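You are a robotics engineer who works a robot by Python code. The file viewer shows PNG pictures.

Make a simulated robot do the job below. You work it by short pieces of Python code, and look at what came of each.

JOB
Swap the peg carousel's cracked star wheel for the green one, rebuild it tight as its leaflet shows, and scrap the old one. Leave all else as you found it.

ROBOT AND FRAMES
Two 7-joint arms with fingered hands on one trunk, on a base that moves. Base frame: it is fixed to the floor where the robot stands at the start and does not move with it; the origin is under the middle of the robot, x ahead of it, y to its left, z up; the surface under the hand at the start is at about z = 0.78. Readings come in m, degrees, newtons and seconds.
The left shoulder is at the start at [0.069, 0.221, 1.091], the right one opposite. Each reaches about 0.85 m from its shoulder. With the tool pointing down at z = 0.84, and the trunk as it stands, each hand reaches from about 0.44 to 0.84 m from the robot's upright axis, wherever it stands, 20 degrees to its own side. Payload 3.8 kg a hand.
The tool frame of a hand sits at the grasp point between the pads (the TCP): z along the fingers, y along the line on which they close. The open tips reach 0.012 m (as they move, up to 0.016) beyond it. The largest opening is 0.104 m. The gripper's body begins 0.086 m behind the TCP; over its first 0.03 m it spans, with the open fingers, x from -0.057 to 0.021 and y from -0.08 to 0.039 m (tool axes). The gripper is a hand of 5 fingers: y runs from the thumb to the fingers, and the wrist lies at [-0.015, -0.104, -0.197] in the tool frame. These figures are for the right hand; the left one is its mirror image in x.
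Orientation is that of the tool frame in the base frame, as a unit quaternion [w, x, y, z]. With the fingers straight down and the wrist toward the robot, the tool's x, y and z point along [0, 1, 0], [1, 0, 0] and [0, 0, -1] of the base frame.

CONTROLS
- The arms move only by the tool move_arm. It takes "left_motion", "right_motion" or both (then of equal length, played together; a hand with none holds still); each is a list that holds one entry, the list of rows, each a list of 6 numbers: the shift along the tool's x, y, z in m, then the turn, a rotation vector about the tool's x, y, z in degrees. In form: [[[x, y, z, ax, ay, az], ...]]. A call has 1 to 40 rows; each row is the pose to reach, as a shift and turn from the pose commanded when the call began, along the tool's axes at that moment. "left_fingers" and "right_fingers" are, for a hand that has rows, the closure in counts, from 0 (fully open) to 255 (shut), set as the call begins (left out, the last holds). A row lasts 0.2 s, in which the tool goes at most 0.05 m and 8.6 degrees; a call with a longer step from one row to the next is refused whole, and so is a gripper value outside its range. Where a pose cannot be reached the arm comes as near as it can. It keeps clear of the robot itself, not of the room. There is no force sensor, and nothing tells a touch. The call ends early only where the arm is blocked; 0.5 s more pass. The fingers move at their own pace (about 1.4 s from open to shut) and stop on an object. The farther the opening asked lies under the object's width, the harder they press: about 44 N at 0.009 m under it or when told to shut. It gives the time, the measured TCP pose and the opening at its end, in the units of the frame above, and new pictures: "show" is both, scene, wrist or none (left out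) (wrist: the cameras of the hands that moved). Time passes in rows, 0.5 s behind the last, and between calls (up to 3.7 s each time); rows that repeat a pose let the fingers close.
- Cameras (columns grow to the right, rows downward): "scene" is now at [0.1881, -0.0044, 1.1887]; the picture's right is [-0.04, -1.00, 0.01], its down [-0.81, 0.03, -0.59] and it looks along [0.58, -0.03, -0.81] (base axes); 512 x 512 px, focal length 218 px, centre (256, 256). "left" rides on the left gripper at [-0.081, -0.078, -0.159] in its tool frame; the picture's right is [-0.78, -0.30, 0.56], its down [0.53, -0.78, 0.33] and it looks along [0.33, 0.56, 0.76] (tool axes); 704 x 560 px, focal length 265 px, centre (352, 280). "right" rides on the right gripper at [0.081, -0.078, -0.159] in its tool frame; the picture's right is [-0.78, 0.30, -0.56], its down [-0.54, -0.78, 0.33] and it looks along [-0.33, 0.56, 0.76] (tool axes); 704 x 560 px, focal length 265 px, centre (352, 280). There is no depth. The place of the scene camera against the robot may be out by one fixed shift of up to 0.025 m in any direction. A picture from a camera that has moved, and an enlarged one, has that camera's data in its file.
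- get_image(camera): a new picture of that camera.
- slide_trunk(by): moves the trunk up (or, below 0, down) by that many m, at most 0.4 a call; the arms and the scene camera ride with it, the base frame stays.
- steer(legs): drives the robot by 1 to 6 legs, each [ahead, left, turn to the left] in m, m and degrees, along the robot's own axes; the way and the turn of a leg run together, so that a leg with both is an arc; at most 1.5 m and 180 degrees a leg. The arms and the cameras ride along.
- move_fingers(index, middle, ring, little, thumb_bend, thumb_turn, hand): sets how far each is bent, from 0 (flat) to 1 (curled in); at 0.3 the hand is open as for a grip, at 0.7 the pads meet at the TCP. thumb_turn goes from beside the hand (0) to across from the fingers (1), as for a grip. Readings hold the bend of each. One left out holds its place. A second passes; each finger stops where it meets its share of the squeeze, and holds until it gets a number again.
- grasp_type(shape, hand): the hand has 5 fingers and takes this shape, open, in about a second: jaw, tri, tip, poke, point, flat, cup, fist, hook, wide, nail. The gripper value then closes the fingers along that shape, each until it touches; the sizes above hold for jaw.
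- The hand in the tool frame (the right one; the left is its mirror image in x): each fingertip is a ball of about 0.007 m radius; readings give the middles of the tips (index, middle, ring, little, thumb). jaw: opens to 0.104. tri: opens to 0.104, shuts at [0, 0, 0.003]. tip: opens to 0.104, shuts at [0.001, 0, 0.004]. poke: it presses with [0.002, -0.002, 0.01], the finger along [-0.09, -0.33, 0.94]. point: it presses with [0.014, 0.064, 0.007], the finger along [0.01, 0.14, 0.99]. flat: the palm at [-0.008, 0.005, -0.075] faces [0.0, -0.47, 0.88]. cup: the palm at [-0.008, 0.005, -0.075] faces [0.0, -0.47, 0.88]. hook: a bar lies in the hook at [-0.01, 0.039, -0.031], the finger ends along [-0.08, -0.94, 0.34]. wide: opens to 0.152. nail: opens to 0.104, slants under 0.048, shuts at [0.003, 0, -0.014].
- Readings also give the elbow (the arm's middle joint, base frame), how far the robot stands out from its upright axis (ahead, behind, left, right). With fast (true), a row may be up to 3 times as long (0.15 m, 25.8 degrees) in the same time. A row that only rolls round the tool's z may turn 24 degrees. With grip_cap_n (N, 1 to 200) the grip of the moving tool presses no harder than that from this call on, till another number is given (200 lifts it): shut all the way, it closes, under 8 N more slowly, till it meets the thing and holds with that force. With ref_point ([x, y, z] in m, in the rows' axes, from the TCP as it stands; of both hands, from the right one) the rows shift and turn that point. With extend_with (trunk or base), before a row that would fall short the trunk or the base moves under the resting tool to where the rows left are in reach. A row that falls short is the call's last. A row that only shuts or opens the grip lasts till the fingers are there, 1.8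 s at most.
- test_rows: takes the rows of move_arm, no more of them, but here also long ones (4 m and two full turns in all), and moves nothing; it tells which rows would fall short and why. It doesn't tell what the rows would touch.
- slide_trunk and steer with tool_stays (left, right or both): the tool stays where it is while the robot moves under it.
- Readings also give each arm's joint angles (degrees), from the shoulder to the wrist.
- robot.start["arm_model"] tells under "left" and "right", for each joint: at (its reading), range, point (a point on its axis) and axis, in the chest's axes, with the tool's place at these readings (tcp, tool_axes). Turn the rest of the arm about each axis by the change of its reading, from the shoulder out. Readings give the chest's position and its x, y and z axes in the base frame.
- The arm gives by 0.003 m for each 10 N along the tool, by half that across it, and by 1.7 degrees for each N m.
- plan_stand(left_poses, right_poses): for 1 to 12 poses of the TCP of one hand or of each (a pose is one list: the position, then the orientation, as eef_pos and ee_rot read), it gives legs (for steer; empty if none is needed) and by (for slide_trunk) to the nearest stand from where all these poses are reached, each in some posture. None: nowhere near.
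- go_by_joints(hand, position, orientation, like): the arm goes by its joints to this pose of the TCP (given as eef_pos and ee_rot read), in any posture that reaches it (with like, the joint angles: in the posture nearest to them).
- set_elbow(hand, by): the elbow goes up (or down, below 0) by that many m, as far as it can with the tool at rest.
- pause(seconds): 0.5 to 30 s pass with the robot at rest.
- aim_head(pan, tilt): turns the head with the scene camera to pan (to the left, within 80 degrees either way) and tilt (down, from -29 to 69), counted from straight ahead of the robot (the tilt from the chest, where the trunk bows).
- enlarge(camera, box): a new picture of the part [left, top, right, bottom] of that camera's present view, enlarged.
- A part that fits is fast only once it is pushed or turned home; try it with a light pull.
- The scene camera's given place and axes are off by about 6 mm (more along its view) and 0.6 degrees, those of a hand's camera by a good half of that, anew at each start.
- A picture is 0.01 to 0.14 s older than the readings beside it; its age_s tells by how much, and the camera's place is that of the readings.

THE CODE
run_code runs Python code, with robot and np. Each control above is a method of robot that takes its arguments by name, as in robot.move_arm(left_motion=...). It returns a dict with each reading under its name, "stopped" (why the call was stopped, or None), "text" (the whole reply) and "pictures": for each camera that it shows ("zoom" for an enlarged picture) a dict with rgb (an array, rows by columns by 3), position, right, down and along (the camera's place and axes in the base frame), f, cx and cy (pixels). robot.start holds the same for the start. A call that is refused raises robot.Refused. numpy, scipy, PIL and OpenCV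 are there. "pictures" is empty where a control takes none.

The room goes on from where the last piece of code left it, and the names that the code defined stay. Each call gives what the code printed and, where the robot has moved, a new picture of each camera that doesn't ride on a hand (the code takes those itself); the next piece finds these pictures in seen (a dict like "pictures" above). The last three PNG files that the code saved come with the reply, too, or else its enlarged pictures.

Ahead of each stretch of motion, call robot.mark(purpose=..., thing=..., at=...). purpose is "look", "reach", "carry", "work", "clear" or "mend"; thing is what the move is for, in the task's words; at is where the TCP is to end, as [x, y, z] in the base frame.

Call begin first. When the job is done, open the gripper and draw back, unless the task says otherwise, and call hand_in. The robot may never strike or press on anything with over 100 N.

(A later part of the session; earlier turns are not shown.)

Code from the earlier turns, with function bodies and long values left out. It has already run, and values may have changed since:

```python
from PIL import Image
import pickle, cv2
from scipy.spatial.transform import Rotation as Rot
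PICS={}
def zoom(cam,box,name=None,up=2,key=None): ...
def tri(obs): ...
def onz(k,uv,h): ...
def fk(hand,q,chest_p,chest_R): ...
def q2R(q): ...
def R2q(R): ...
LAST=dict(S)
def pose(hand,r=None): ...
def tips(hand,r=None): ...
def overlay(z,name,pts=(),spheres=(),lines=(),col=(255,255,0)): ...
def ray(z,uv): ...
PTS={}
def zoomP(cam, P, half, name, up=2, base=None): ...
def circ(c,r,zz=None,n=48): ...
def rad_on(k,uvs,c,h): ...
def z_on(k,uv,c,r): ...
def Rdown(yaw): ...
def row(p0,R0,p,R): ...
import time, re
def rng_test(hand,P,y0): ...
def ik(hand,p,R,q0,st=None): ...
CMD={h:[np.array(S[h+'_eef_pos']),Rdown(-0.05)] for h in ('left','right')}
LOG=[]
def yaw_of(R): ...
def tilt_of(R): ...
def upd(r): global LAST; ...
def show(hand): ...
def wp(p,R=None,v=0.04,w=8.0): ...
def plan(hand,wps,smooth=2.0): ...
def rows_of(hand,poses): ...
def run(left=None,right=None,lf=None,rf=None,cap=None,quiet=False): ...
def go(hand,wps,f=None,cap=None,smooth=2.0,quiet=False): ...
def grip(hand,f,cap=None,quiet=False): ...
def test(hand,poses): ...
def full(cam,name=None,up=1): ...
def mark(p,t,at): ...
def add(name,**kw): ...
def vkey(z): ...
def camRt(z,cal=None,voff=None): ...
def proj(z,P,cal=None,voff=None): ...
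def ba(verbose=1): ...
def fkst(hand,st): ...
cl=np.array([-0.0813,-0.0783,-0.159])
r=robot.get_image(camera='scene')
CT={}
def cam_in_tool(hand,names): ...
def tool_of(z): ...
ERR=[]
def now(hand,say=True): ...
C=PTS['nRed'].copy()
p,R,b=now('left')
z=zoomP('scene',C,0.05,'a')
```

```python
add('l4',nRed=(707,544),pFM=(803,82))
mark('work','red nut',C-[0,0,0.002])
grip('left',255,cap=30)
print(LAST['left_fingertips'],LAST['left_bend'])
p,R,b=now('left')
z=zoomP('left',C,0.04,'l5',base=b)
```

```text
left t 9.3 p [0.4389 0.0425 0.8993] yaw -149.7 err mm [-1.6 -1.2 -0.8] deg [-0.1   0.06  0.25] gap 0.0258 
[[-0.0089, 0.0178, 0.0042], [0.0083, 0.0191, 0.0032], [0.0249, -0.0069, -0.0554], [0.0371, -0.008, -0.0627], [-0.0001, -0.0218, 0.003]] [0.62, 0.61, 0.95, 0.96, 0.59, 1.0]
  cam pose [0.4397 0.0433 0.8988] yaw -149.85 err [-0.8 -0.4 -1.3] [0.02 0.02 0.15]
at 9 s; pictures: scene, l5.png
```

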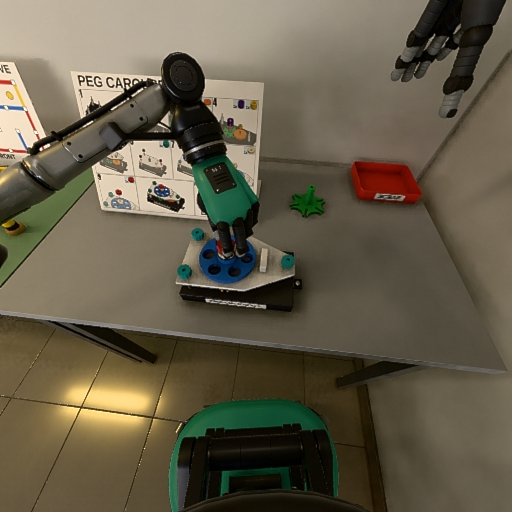

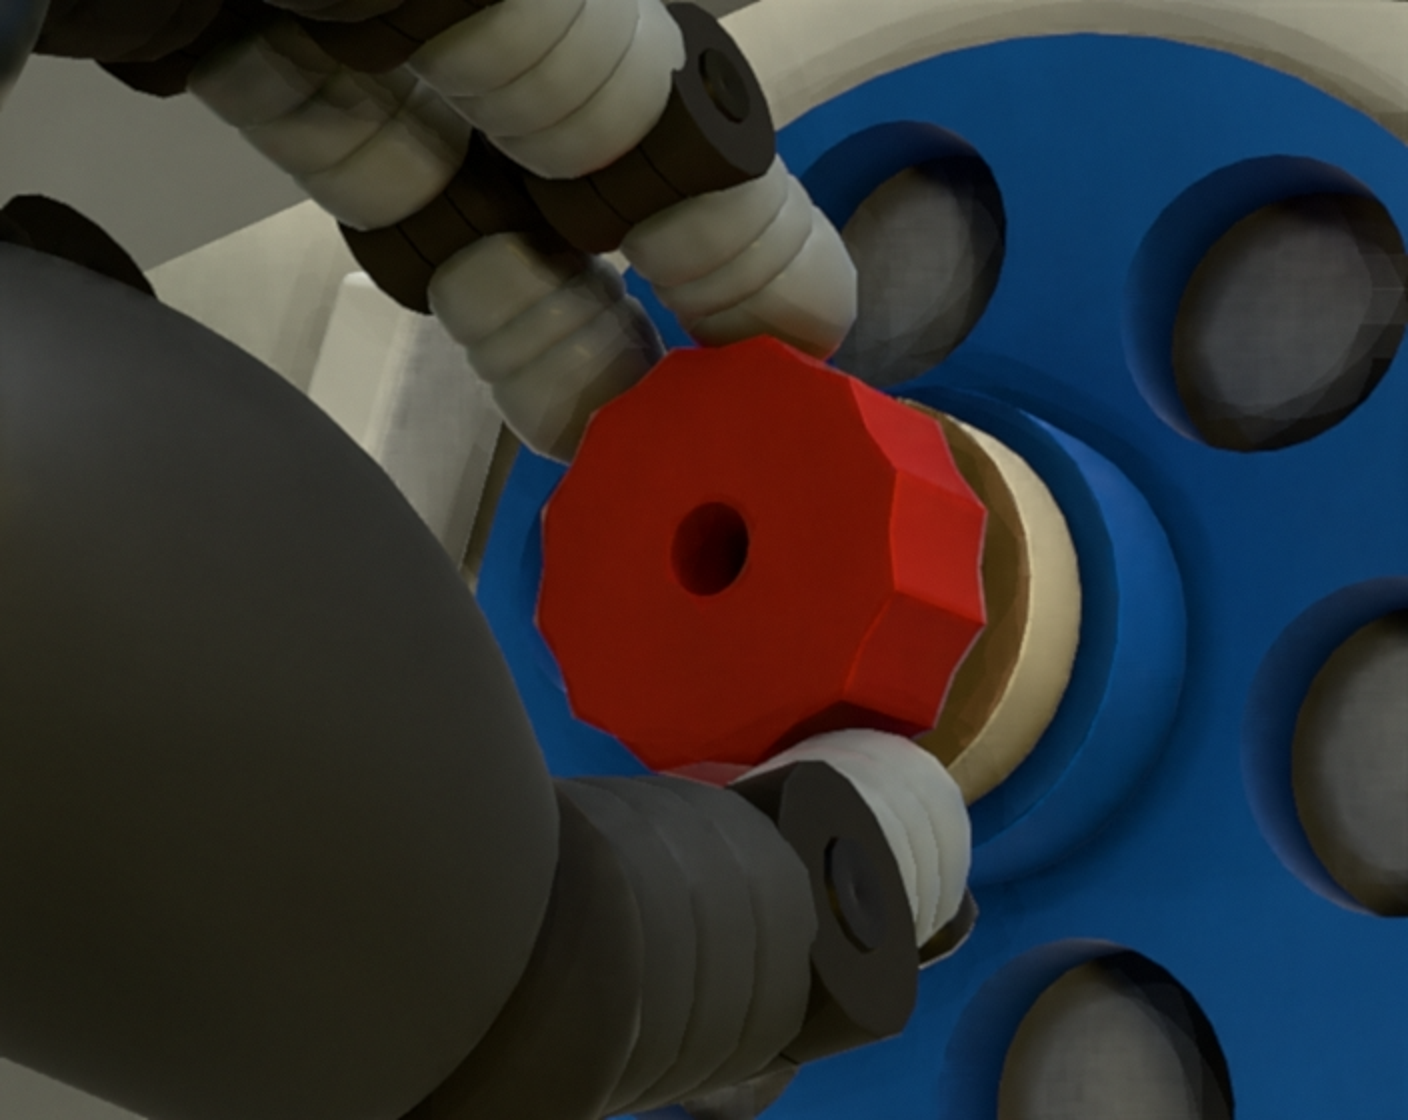

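```python
CMD['left'][0]=CMD['left'][0]+np.array([-0.0008,-0.0004,-0.0009])
def roll(hand,c,dyaw,dz=0.,w=8.,smooth=2.0):
    p0,R0=CMD[hand]; T=abs(dyaw)/w; n=max(1,int(np.ceil(T+smooth-1e-6))); T=max(n-smooth,1e-3); out=[]
    for i in range(1,n+1):
        s=np.clip(i-np.linspace(0,smooth,21),0,T).mean()/T if i<n else 1.
        Q=Rot.from_euler('z',dyaw*s,degrees=True).as_matrix()
        cc=np.array([c[0],c[1],p0[2]])
        out.append((cc+Q@(p0-cc)+[0,0,dz*s],Q@R0))
    return out
box5=None
run(left=roll('left',C,180,0.001))
print(LAST['left_fingertips'],LAST['left_joint angles'])
p,R,b=now('left')
z=zoomP('left',C,0.04,'l6',base=b)
overlay(z,'l6',pts=[C],lines=[circ(C,0.016),circ(C,0.0161,0.883),circ(C,0.0193,0.875)])
z=zoomP('scene',C,0.04,'s5')
overlay(z,'s5',pts=[C],lines=[circ(C,0.016),circ(C,0.0161,0.883),circ(C,0.0193,0.875)])
```

```text
left t 14.8 p [0.4419 0.0434 0.9003] yaw 30.0 err mm [0.2 1.7 0.1] deg [-0.31 -0.08 -0.  ] gap 0.0202 
[[-0.0077, 0.0175, 0.0031], [0.0078, 0.0176, 0.0034], [0.0252, -0.0041, -0.0667], [0.0369, -0.0059, -0.0706], [-0.001, -0.0198, 0.0029]] [95.7, 27.9, -83.5, 123.1, 54.1, -114.9, 115.6]
  cam pose [0.441  0.0413 0.9003] yaw 29.96 err [-0.7 -0.4  0.1] [-0.35 -0.17 -0.04]
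at 15 s; pictures: scene, l6.png, s5.png
```

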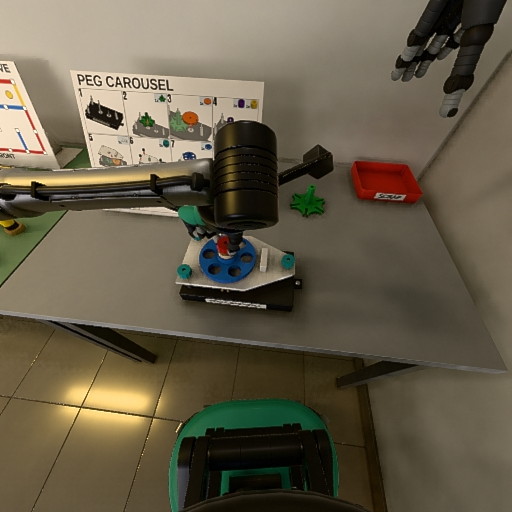

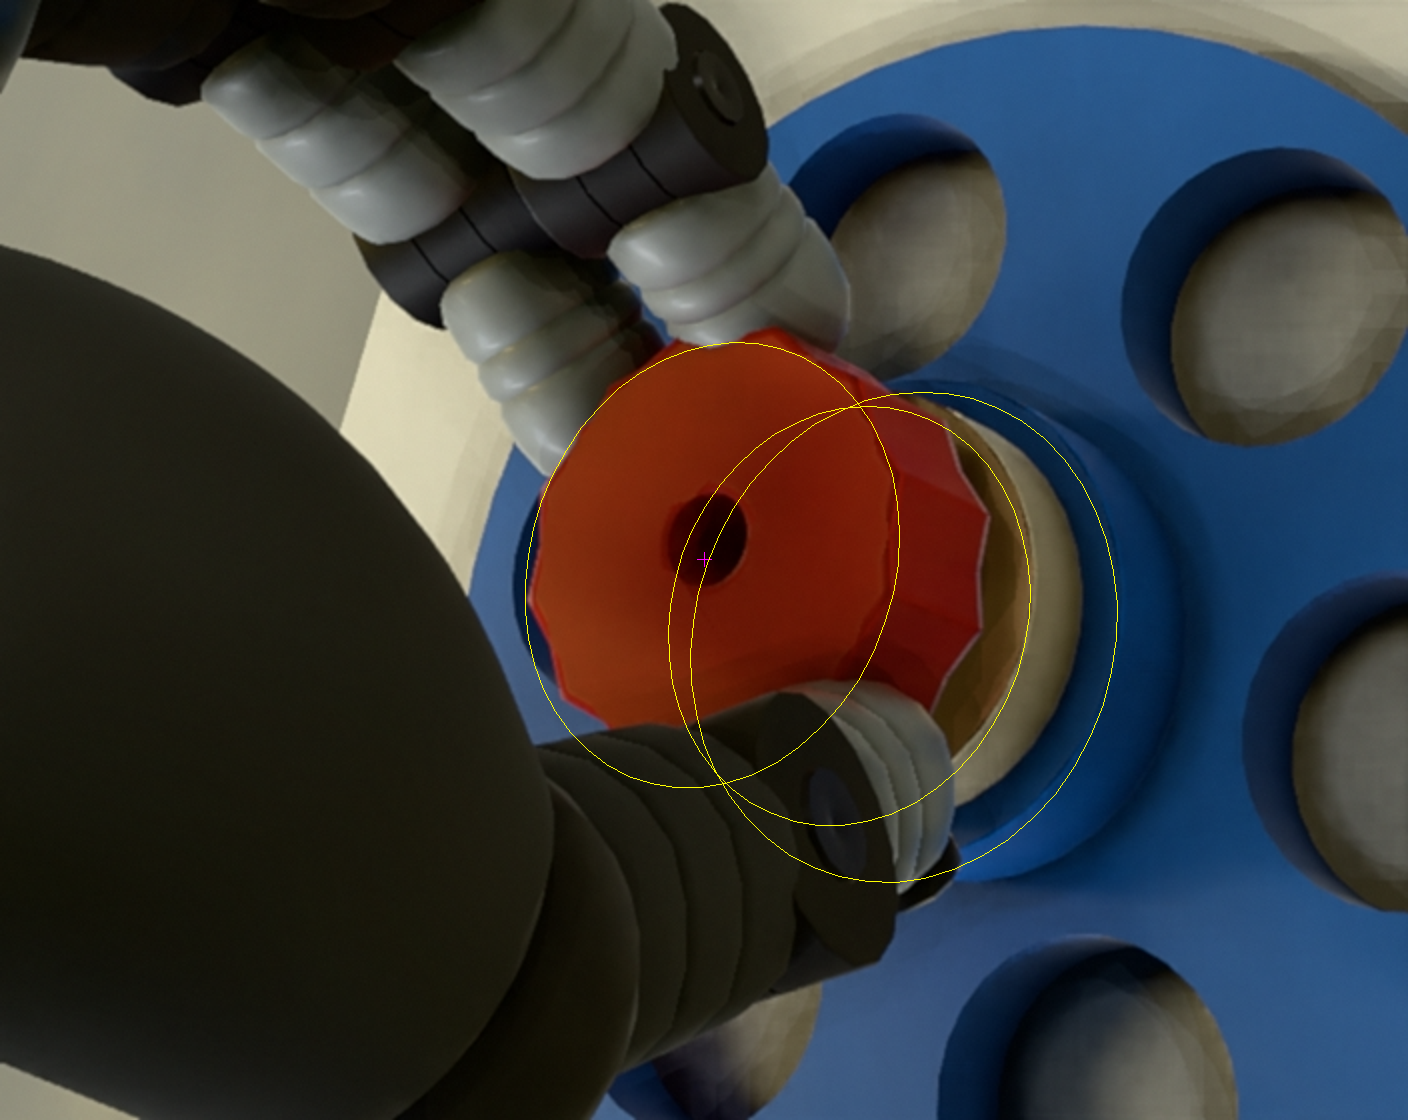

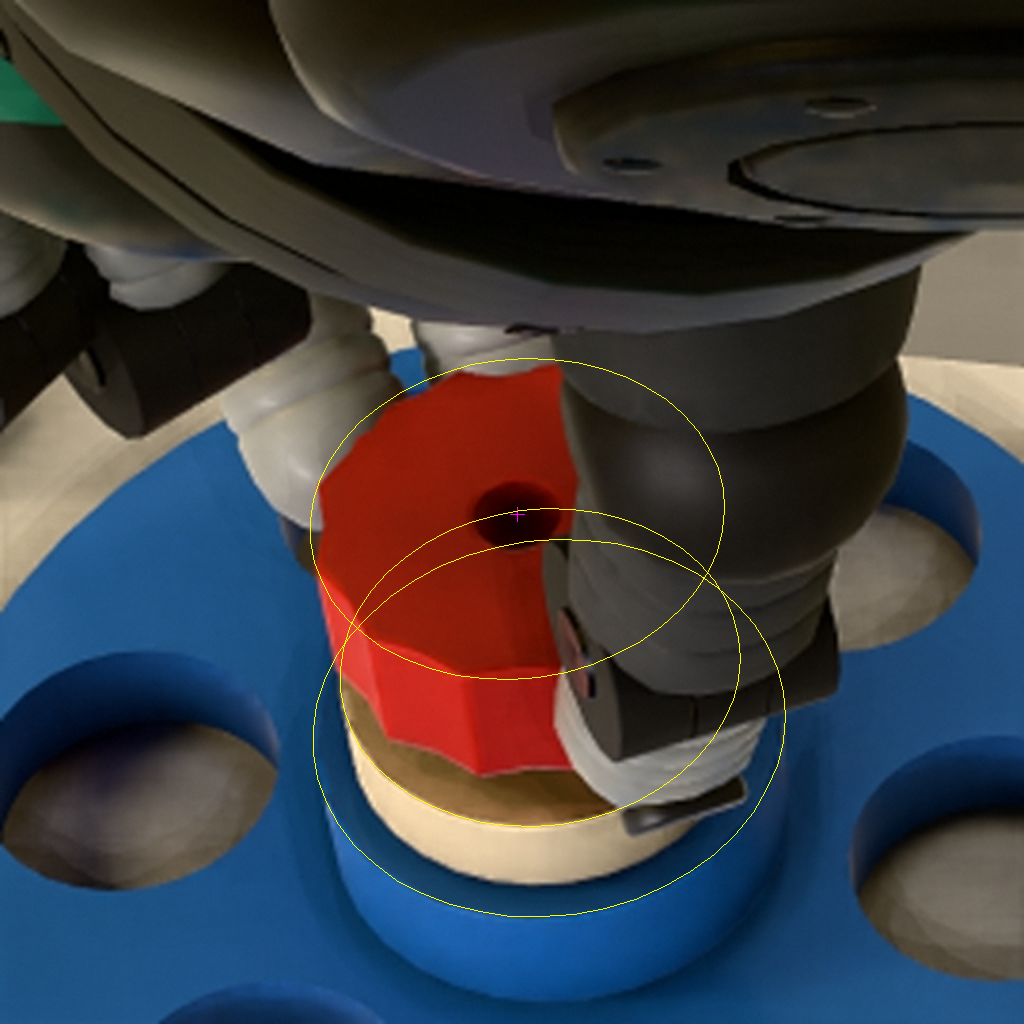

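```python
def warp(z,origin,ex,ey,size=(600,600),res=0.0001):
    # image of the plane origin + a*ex + b*ey (a right, b down), centred on origin
    W,H=size; a=(np.arange(W)+.5-W/2)*res; b=(np.arange(H)+.5-H/2)*res
    P=np.asarray(origin)+a[None,:,None]*np.asarray(ex)+b[:,None,None]*np.asarray(ey)
    uv=proj(z,P)/z.get('up',1)-0.5
    return cv2.remap(np.ascontiguousarray(z['rgb']),uv[...,0].astype('f4'),uv[...,1].astype('f4'),cv2.INTER_CUBIC)
def topview(z,c,size=600,res=0.0001): return warp(z,c,[0,-1,0],[-1,0,0],(size,size),res)
def sideview(z,c,size=(600,600),res=0.0001):
    R,t=camRt(z); d=np.asarray(c)-t; d[2]=0; d/=np.linalg.norm(d)
    return warp(z,c,[d[1],-d[0],0],[0,0,-1],size,res)
def grid(im,step=50,col=(255,255,0)):
    im=im.copy(); H,W=im.shape[:2]
    for x in range((W//2)%step,W,step):
        for y in range((H//2)%step,H,step): im[y-1:y+1,x-1:x+1]=col
    cv2.drawMarker(im,(W//2,H//2),(255,0,255),cv2.MARKER_CROSS,14,1)
    return im
def save(name,*ims): Image.fromarray(np.concatenate(ims,1)).save(name+'.png')
A=sideview(PICS['s2'],C-[0,0,0.02],(600,1000));B=sideview(PICS['s5'],C-[0,0,0.02],(600,1000))
save('a',grid(A),grid(B))
save('b',grid(topview(PICS['s2'],C,500)),grid(topview(PICS['s5'],C,500)))
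```

```text
at 15 s; pictures: a.png, b.png
```

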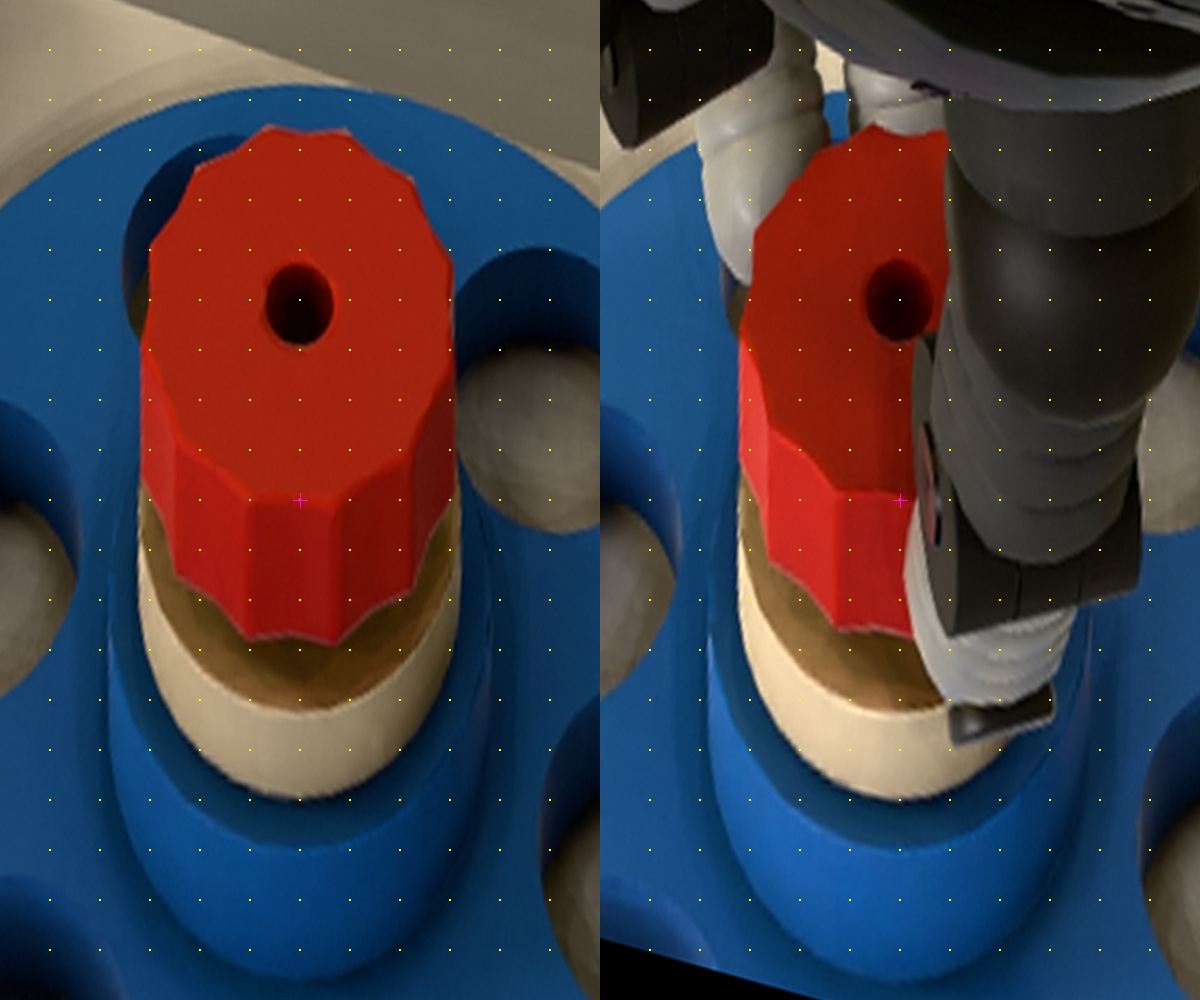

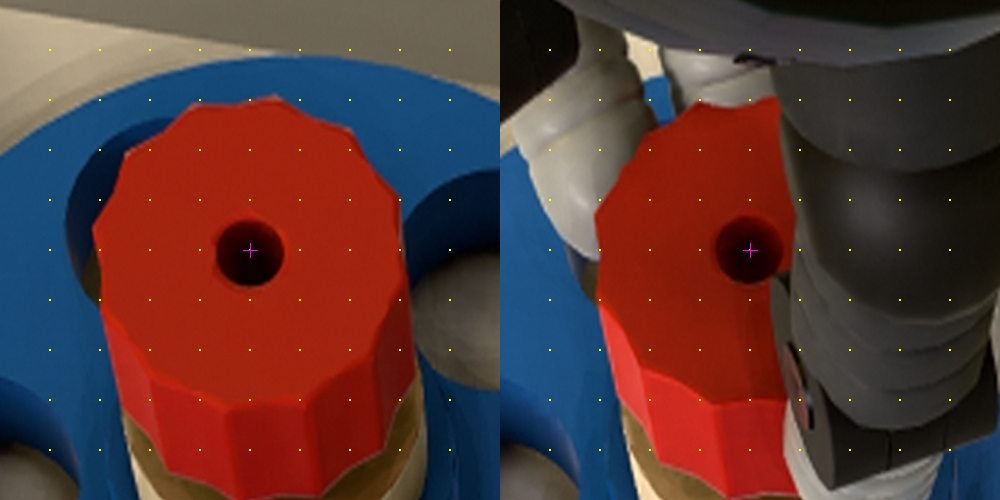

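```python
def hole_h(c,zg,cam='scene',name=None,thr=0.5):
    """height of a nut's top, from the dark hole seen on the vertical through c"""
    z=zoomP(cam,[c[0],c[1],zg-0.005],0.04,None)
    im=sideview(z,[c[0],c[1],zg],(400,600))
    g=cv2.GaussianBlur(im.max(2).astype('f4'),(0,0),2)
    sub=g[200:400,150:250]; body=np.median(g[250:350,110:150])
    m=(sub<thr*body).astype('u1'); n,lab,stt,cen=cv2.connectedComponentsWithStats(m)
    best=None
    for i in range(1,n):
        if 1500<stt[i,4]<7000 and (best is None or abs(cen[i][1]-100)<abs(cen[best][1]-100)): best=i
    h=None if best is None else zg-(stt[best,1]+stt[best,3]/2-100)*1e-4
    return h,grid(im)
def back_and_turn(hand,c,y_from,y_to,z_grip,dz,opening,cap,w=15.):
    p0,R0=CMD[hand]
    hold=[(p0,R0)]
    run(**{hand:hold+roll(hand,c,y_from-yaw_of(R0),z_grip-p0[2],w=22.,smooth=1.5),hand[0]+'f':opening},quiet=True)
    t1=LAST['time_s']
    run(**{hand:[tuple(CMD[hand])]+roll(hand,c,y_to-y_from,dz,w=w),hand[0]+'f':255},cap=cap,quiet=True)
h,im0=hole_h(C,0.9025);print(h)
t0=time.time()
try:
    back_and_turn('left',C,-150,30,0.8992+0.0005,0.002,132,12)
except robot.Refused as e: print('refused',e)
show('left');print(time.time()-t0)
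h,im1=hole_h(C,0.9025);print(h)
save('a',im0,im1)
p,R,b=now('left'); z=zoomP('left',C,0.04,'b',base=b,up=1)
```

```text
0.8988999999999999
left t 22.8 p [0.443  0.0411 0.9007] yaw 29.7 err mm [ 1.3 -0.6 -1. ] deg [-0.07 -0.35 -0.26] gap 0.0227 
8.338557243347168
0.9018999999999999
  cam pose [0.4415 0.0411 0.8994] yaw 29.71 err [-0.2 -0.6 -2.3] [-0.27 -0.25 -0.29]
at 23 s; pictures: scene, a.png, b.png
```

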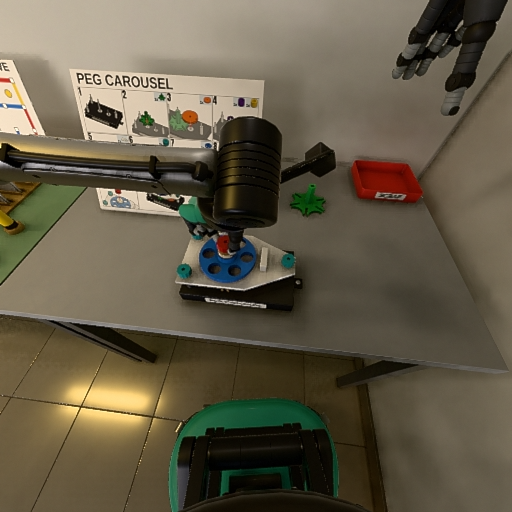

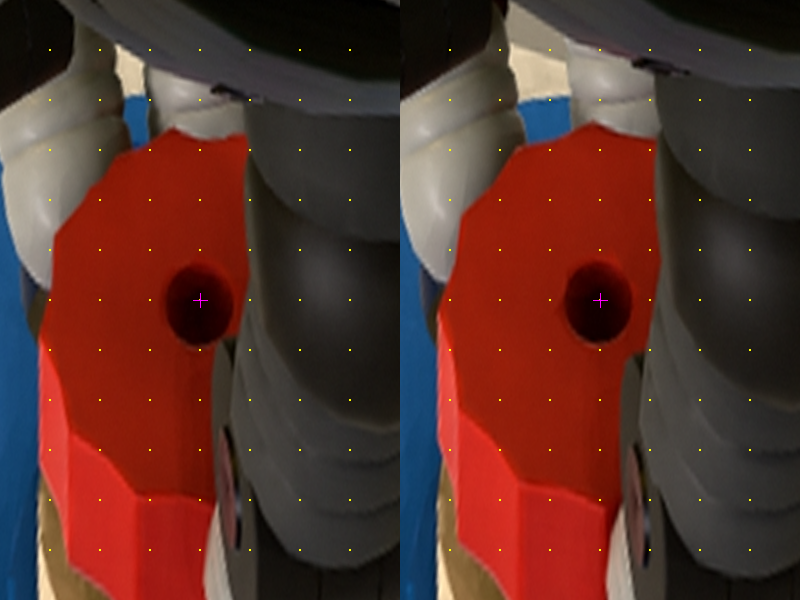

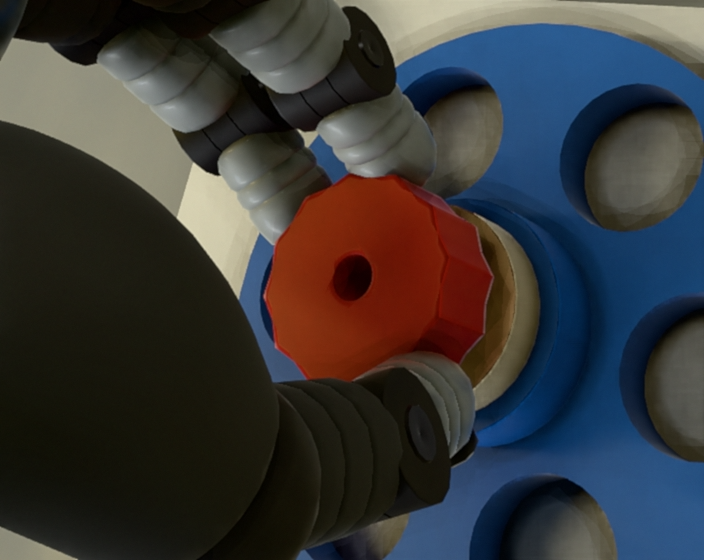

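```python
print({k:LAST[k] for k in ['chest position','chest axes','trunk travel left (down, up)','left_joint angles','left_elbow','right_eef_pos','head pan, tilt','robot x, y, heading']})
print([ (l[2]['time_s'],l[2]['chest position'],l[2]['left_joint angles']) for l in LOG[-3:]])
z=zoomP('scene',C-[0,0,0.01],0.04,'s6'); print(z['position'])
A=sideview(PICS['s2'],C-[0,0,0.02],(400,1000));B=sideview(PICS['s5'],C-[0,0,0.02],(400,1000));D=sideview(z,C-[0,0,0.02],(400,1000))
save('s6',grid(A),grid(B),grid(D))
```

```text
{'chest position': [0.0305, 0.0007, 1.0974], 'chest axes': [[0.978, 0.0, -0.2086], [-0.0001, 1.0, -0.0003], [0.2086, 0.0004, 0.978]], 'trunk travel left (down, up)': [-0.175, 0.281], 'left_joint angles': [107.8, 27.9, -93.3, 122.8, 62.4, -107.1, 120.6], 'left_elbow': [0.3405, 0.3301, 1.1141], 'right_eef_pos': [0.512, -0.2165, 1.1077], 'head pan, tilt': [-2.4, 42.3], 'robot x, y, heading': [-0.0009, 0.0016, -0.1]}
[(14.8, [0.0305, 0.0002, 1.0986], [95.7, 27.9, -83.5, 123.1, 54.1, -114.9, 115.6]), (18.5, [0.0303, -0.0001, 1.0991], [94.9, 29.6, -79.7, 87.6, 121.1, -97.0, -88.7]), (22.8, [0.0305, 0.0007, 1.0974], [107.8, 27.9, -93.3, 122.8, 62.4, -107.1, 120.6])]
[ 0.189  -0.004   1.1864]
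at 23 s; pictures: s6.png
```

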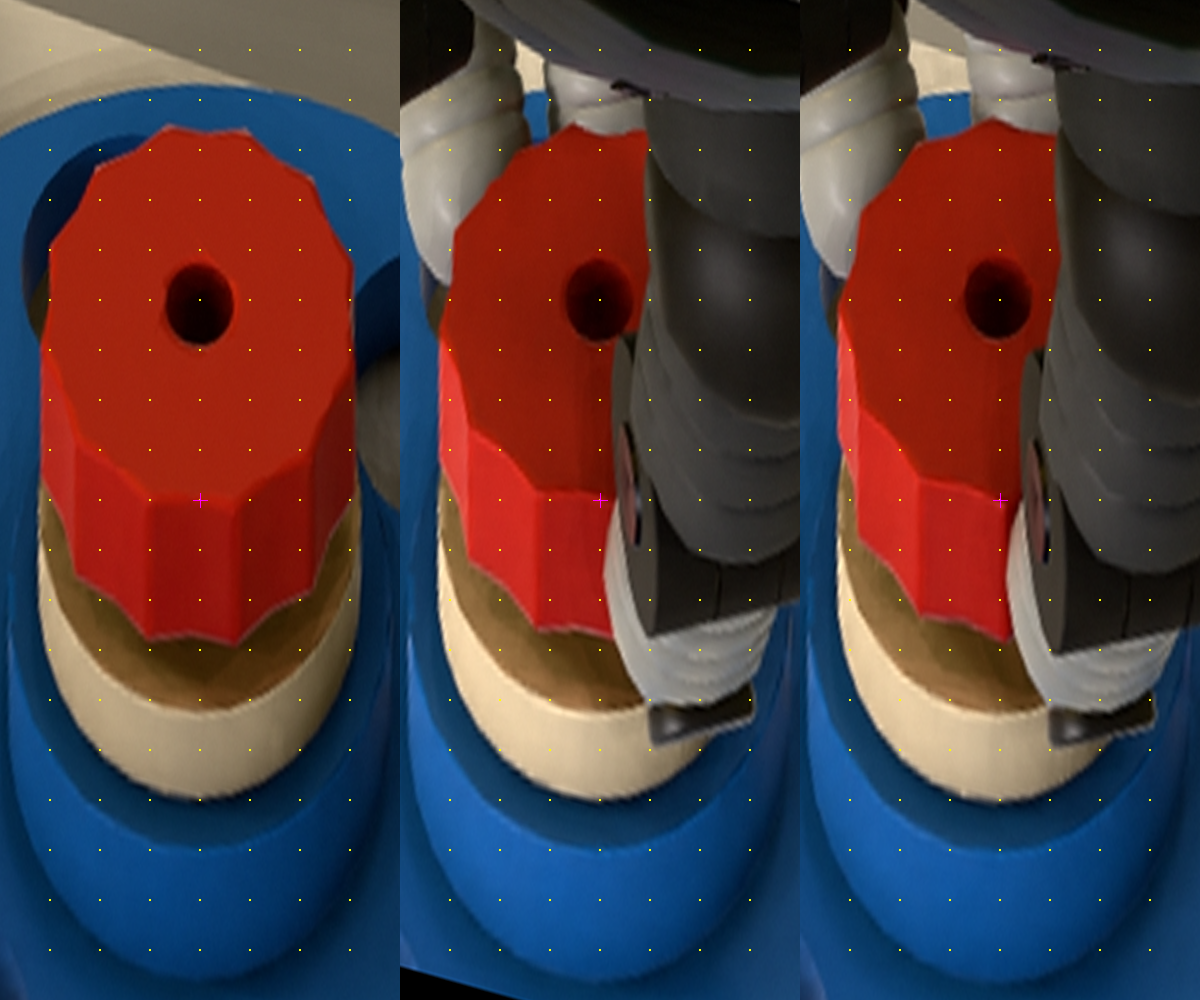

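```python
def tv(cam,c,size=400,res=0.0001,half=0.03,key=None):
    z=zoomP(cam,c,half,None)
    if key: PICS[key]=z
    return topview(z,c,size,res),z
def spokes(im,ph,r0=140,r1=185):
    im=im.copy();c=im.shape[0]/2
    for k in range(12):
        a=np.radians(ph+30*k); d=np.array([-np.sin(a),-np.cos(a)])
        cv2.line(im,tuple(np.round(c+d*r0).astype(int)),tuple(np.round(c+d*r1).astype(int)),(255,255,0),1)
    return grid(im,1000)
Cc=C+[0,0,0.0006]
ims=[tv('left',Cc)[0]]
run(left=[tuple(CMD['left'])]+roll('left',C,-180,-0.0017,w=22.,smooth=2),lf=132)
ims.append(tv('left',Cc)[0])
grip('left',255,cap=20)
ims.append(tv('left',Cc)[0])
run(left=roll('left',C,45,0.0003,w=12.))
ims.append(tv('left',Cc)[0])
run(left=roll('left',C,135,0.0007,w=12.))
ims.append(tv('left',Cc)[0])
ims.append(topview(PICS['l4'],C,400))
ims=[spokes(i,0) for i in ims]
Image.fromarray(np.concatenate([np.concatenate(ims[:3],1),np.concatenate(ims[3:],1)],0)).save('a.png')
z=zoomP('scene',C-[0,0,0.01],0.04,None); PICS['s7']=z
save('b',grid(D),grid(sideview(z,C-[0,0,0.02],(400,1000))))
```

```text
left t 26.8 p [0.4391 0.0435 0.9018] yaw -149.8 err mm [-0.6  0.2  1.8] deg [-0.26  0.02  0.16] gap 0.05 
left t 28.3 p [0.4389 0.0433 0.9014] yaw -149.8 err mm [-0.8  0.   1.4] deg [ 0.1  -0.06  0.16] gap 0.0255 
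left t 29.9 p [0.4404 0.0424 0.9   ] yaw -105.2 err mm [ 1.   0.1 -0.3] deg [-0.08  0.24 -0.17] gap 0.0218 
left t 33.1 p [0.4428 0.0415 0.9016] yaw 29.9 err mm [ 1.1 -0.2  0.6] deg [-0.1   0.06 -0.1 ] gap 0.0208
at 33 s; pictures: scene, a.png, b.png
```

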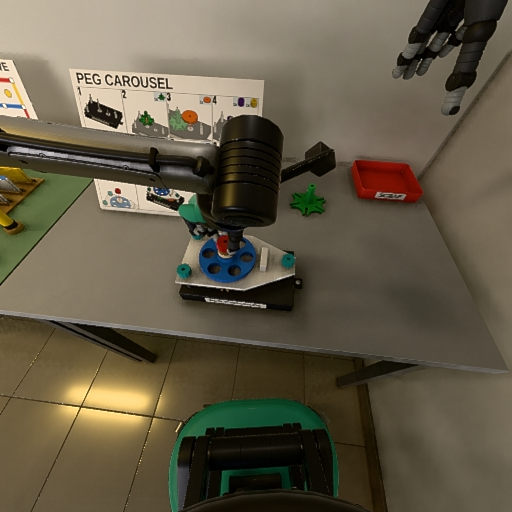

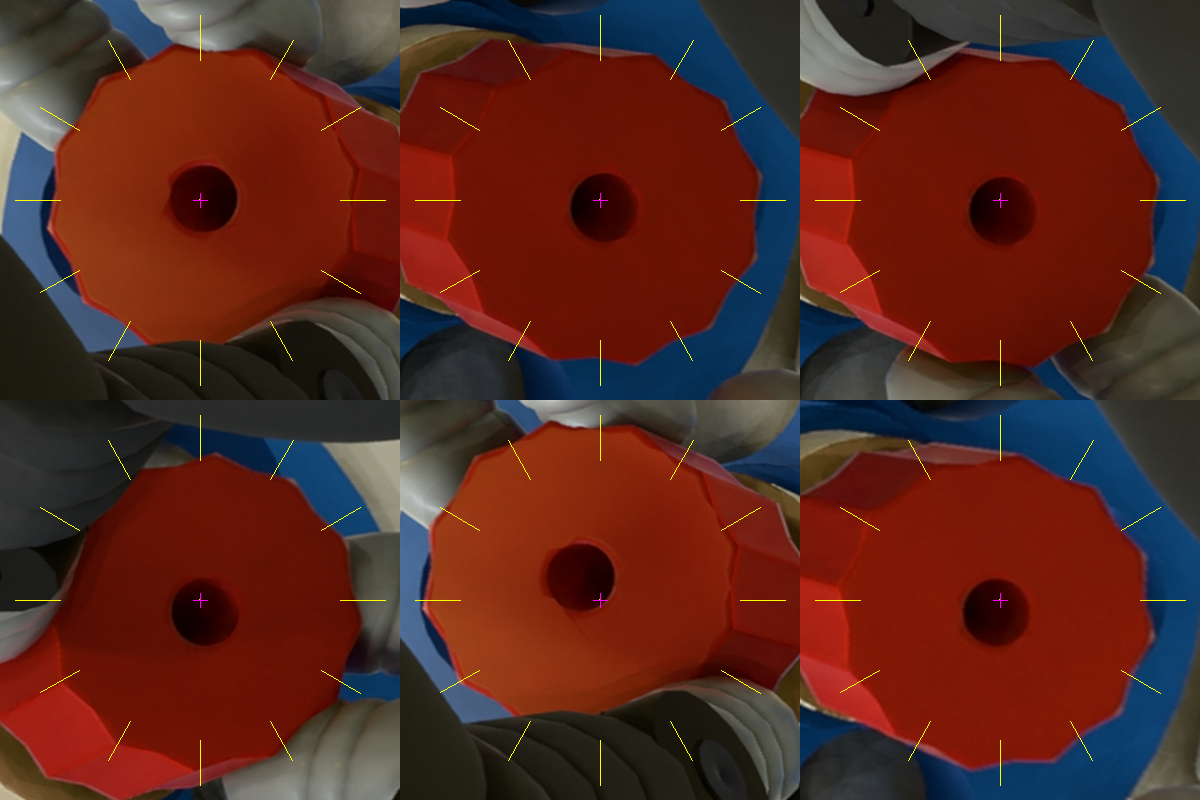

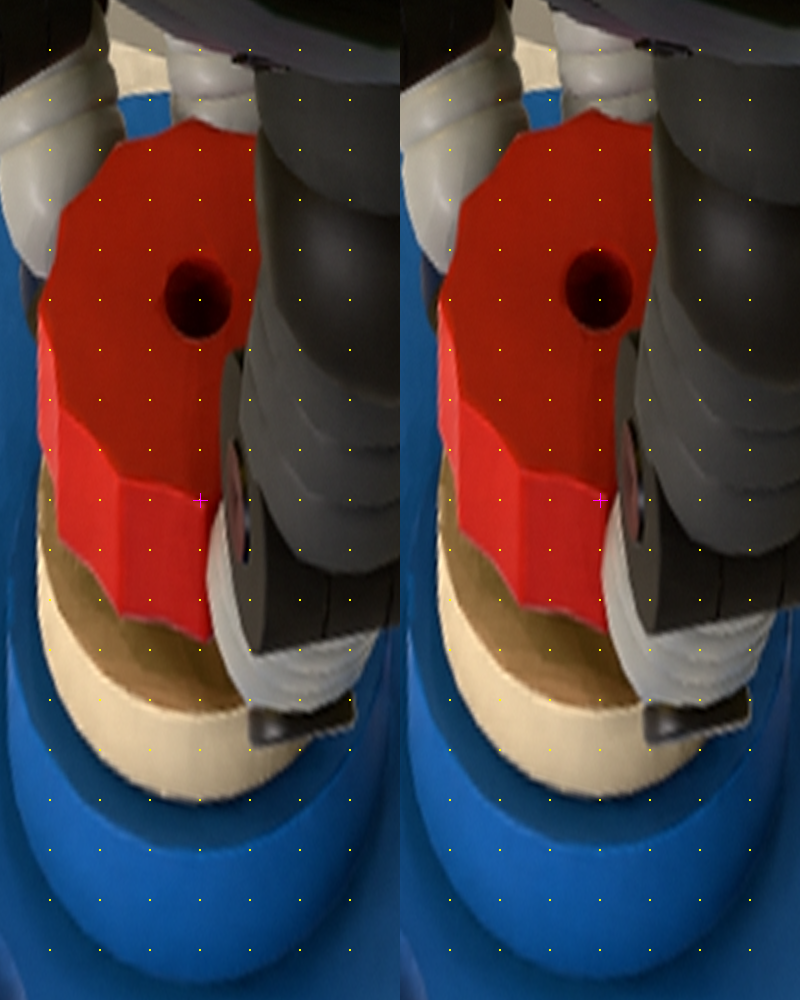

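```python
_full=full
def full(cam,name=None,up=1):
    z=_full(cam,name,up)
    if cam in CMD: z['cmd']=tuple(CMD[cam])
    return z
_zoomP=zoomP
def zoomP(cam,P,half,name,up=2,base=None):
    z=_zoomP(cam,P,half,name,up,base)
    if cam in CMD: z['cmd']=tuple(CMD[cam])
    return z
def edge(pr,lo,hi,sign):
    g=np.gradient(cv2.GaussianBlur(pr.astype('f4')[:,None],(0,0),2.5)[:,0])*sign
    return lo+int(np.argmax(g[lo:hi]))
def red_rise(z=None,guess=0):
    z=z or zoomP('scene',C-[0,0,0.008],0.04,None)
    im=sideview(z,C-[0,0,0.02],(400,1000)).astype('f4')
    pr=im[:,190:202].mean(1); g=int(guess*1e4)
    sm=cv2.GaussianBlur(pr[:,0][:,None],(0,0),8)[:,0]
    c=200-g+int(np.argmin(sm[200-g:350-g]))
    e1=edge(pr[:,0],c-75,c,-1);e2=edge(pr[:,0],c,c+60,1)
    w=edge(pr[:,0],780,820,-1)
    return (w-(e1+e2)/2-493)*1e-4,(e1,e2,w),grid(im.astype('u1'))
for k in ['s2','s5','s6','s7']: print(red_rise(PICS[k])[:2])
rise=red_rise(PICS['s7'])[0]; NST=3; ims=[]
for i in range(4):
    back_and_turn('left',C,-150,30,0.8992+rise,0.002,132,18); NST+=1
    r2,e,im=red_rise(guess=rise); ims.append(im[:,50:300]); print(NST,round(r2*1000,2),e,LAST['time_s'],LAST['left_finger_gap'],LAST['left_joint angles'])
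    d=r2-rise; rise=r2
    if d>0.001 or d<0.0001: break
save('a',*ims)
```

```text
(0.0001, (264, 344, 798))
(0.0006000000000000001, (259, 341, 799))
(0.00075, (263, 338, 801))
(0.0014, (249, 329, 796))
4 1.95 (248, 327, 800) 40.9 0.0209 [114.0, 27.4, -99.2, 122.6, 66.6, -101.9, 122.9]
5 2.65 (241, 320, 800) 48.8 0.0226 [116.3, 27.0, -101.2, 122.8, 67.8, -100.1, 123.8]
6 2.75 (243, 318, 801) 56.9 0.0215 [116.0, 27.3, -99.8, 122.9, 68.0, -101.4, 123.6]
7 3.65 (234, 313, 803) 64.8 0.0207 [116.2, 26.8, -101.0, 122.5, 67.9, -100.4, 123.6]
at 65 s; pictures: scene, a.png
```

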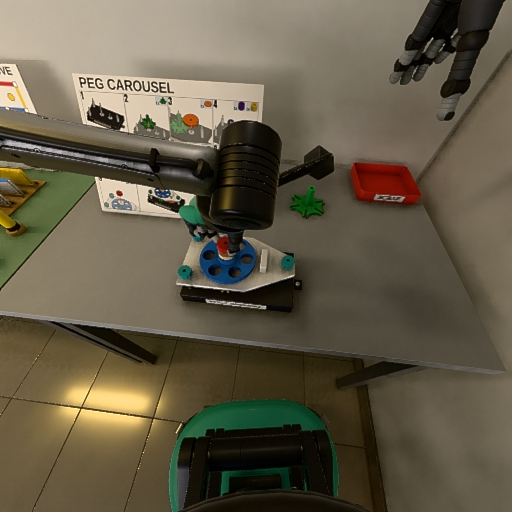

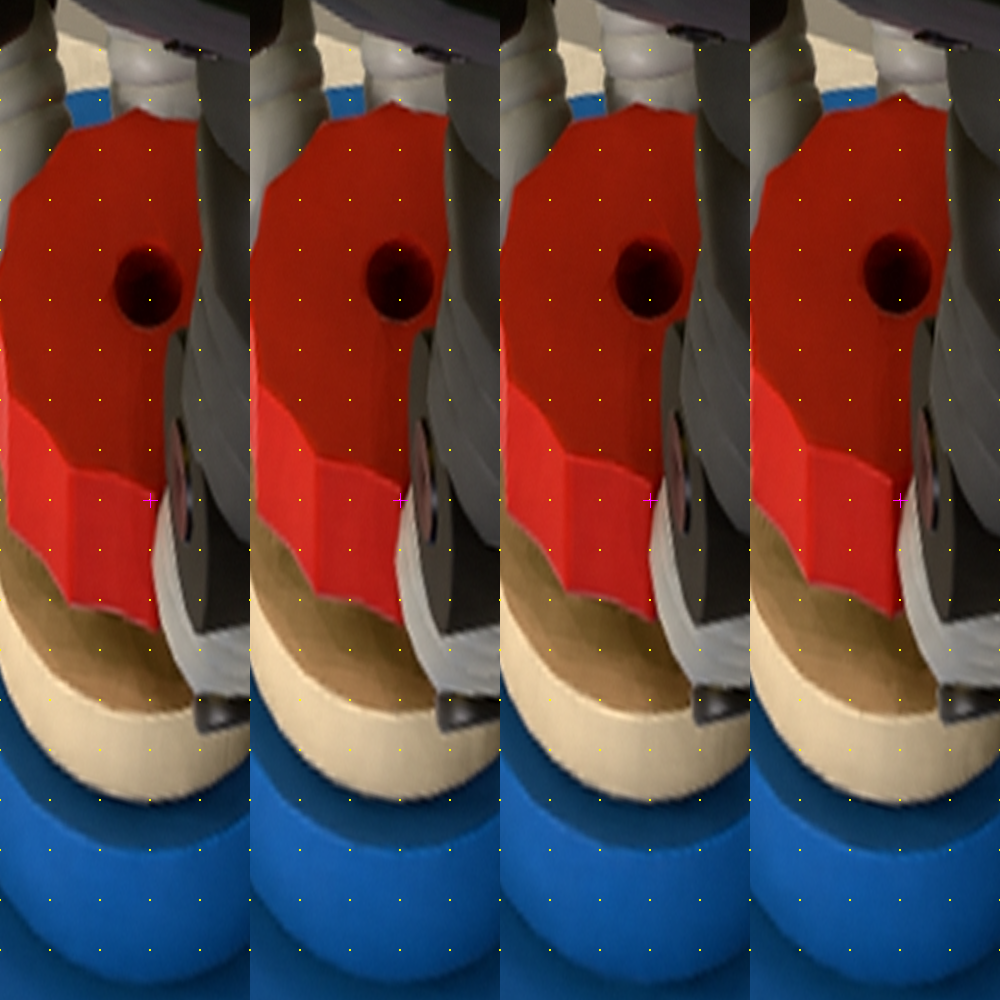

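```python
ims=[]
for i in range(8):
    back_and_turn('left',C,-150,30,0.8992+NST*0.0005,0.0025,132,18); NST+=1
    r2,e,im=red_rise(guess=NST*0.0005); ims.append(im[:800,80:260]); print(NST,round(r2*1000,2),e,LAST['time_s'],LAST['left_finger_gap'])
    if abs(r2-NST*0.0005)>0.0007: break
save('a',*ims)
```

```text
8 4.1 (226, 306, 800) 73.2 0.0212
9 5.7 (210, 288, 799) 81.1 0.0201
at 81 s; pictures: scene, a.png
```

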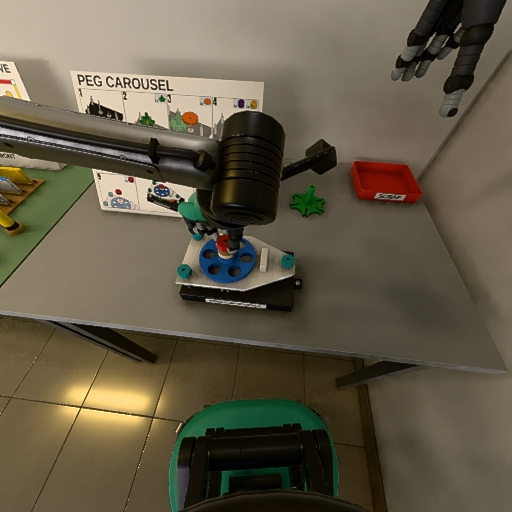

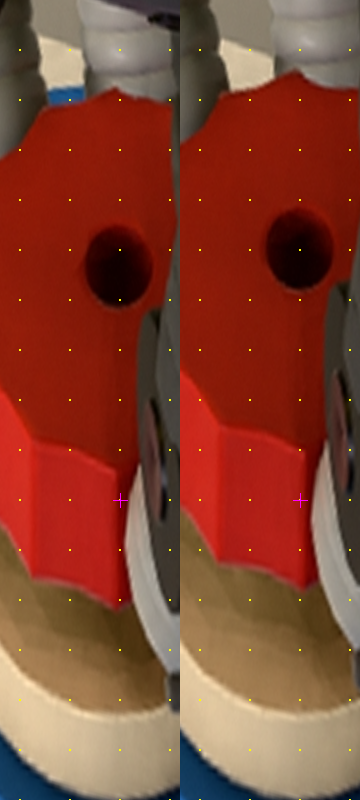

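```python
mark('carry','red nut',[0.42,0.25,0.80])
p0=CMD['left'][0].copy()
go('left',[wp(p0+[0,0,0.004],None,v=0.002)],smooth=1)
r2,e,im=red_rise(guess=0.009); print(r2,e)
save('a',im)
z=zoomP('left',C+[0,0,0.009],0.03,'b',up=1)
```

```text
left t 82.2 p [0.4423 0.0412 0.9097] yaw 29.8 err mm [ 0.6 -0.5  0. ] deg [ 0.14 -0.21 -0.16] gap 0.0201 
0.0094 (175, 251, 800)
at 82 s; pictures: scene, a.png, b.png
```

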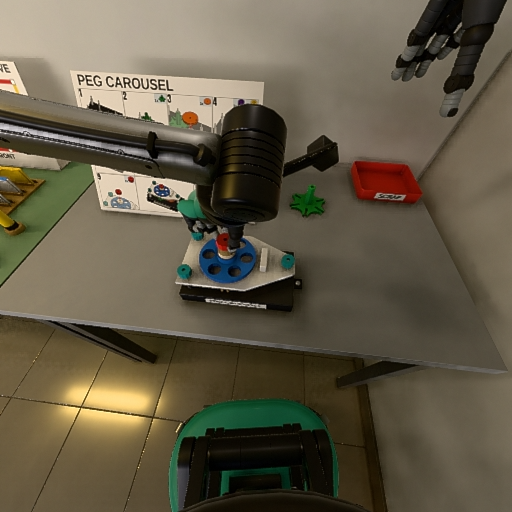

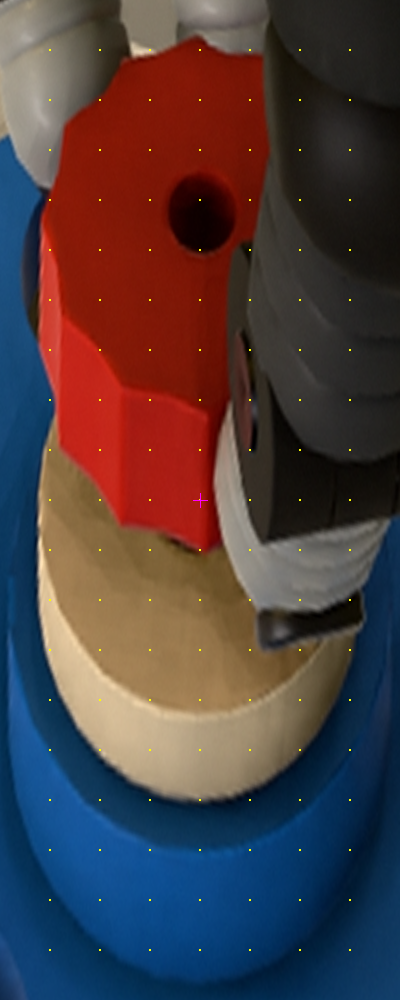

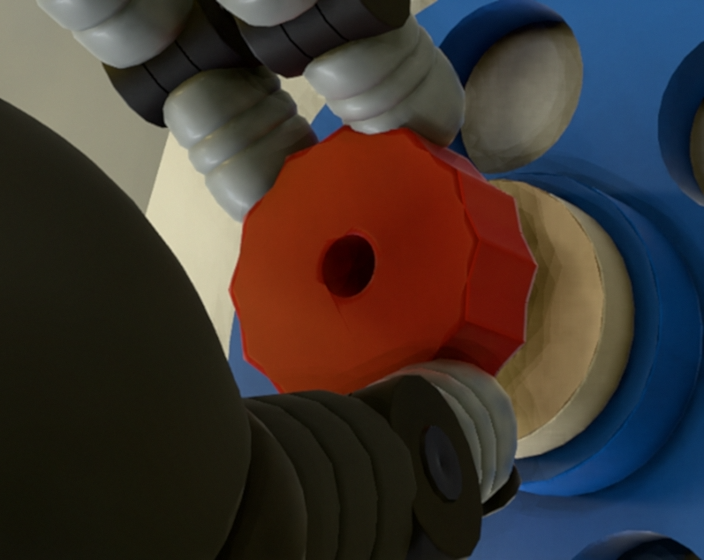

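```python
PICS['red_inhand']=PICS['b']
SPOT={'red':np.array([0.46,0.40]),'t3':np.array([0.45,0.34]),'t2':np.array([0.44,0.28]),'t1':np.array([0.43,0.22])}
p0=CMD['left'][0].copy(); s=SPOT['red']
mark('carry','red nut',[s[0],s[1],0.80])
P=plan('left',[wp(p0+[0,0,0.02],None,v=0.012),wp([0.445,0.10,0.945],20),wp([0.458,0.33,0.90],-15),wp([s[0],s[1],0.835],-20),wp([s[0],s[1],0.806],-20,v=0.012)])
test('left',P)
run(left=P)
p,R,b=now('left')
z=zoomP('scene',[s[0],s[1],0.795],0.05,'a')
overlay(z,'a',lines=[circ([s[0],s[1],0.783],0.006),circ([s[0],s[1],0.8078],0.016)])
z=zoomP('scene',C-[0,0,0.015],0.04,'s8')
z=zoomP('left',[s[0],s[1],0.8],0.04,'b',up=1)
```

```text
every row is in reach
left t 85.9 p [0.4612 0.4013 0.8071] yaw -19.5 err mm [1.2 1.3 1.1] deg [-0.16  0.03  0.46] gap 0.0201 
  cam pose [0.4599 0.4004 0.8063] yaw -19.72 err [-0.1  0.4  0.3] [-0.15  0.12  0.28]
at 86 s; pictures: scene, a.png, s8.png, b.png
```

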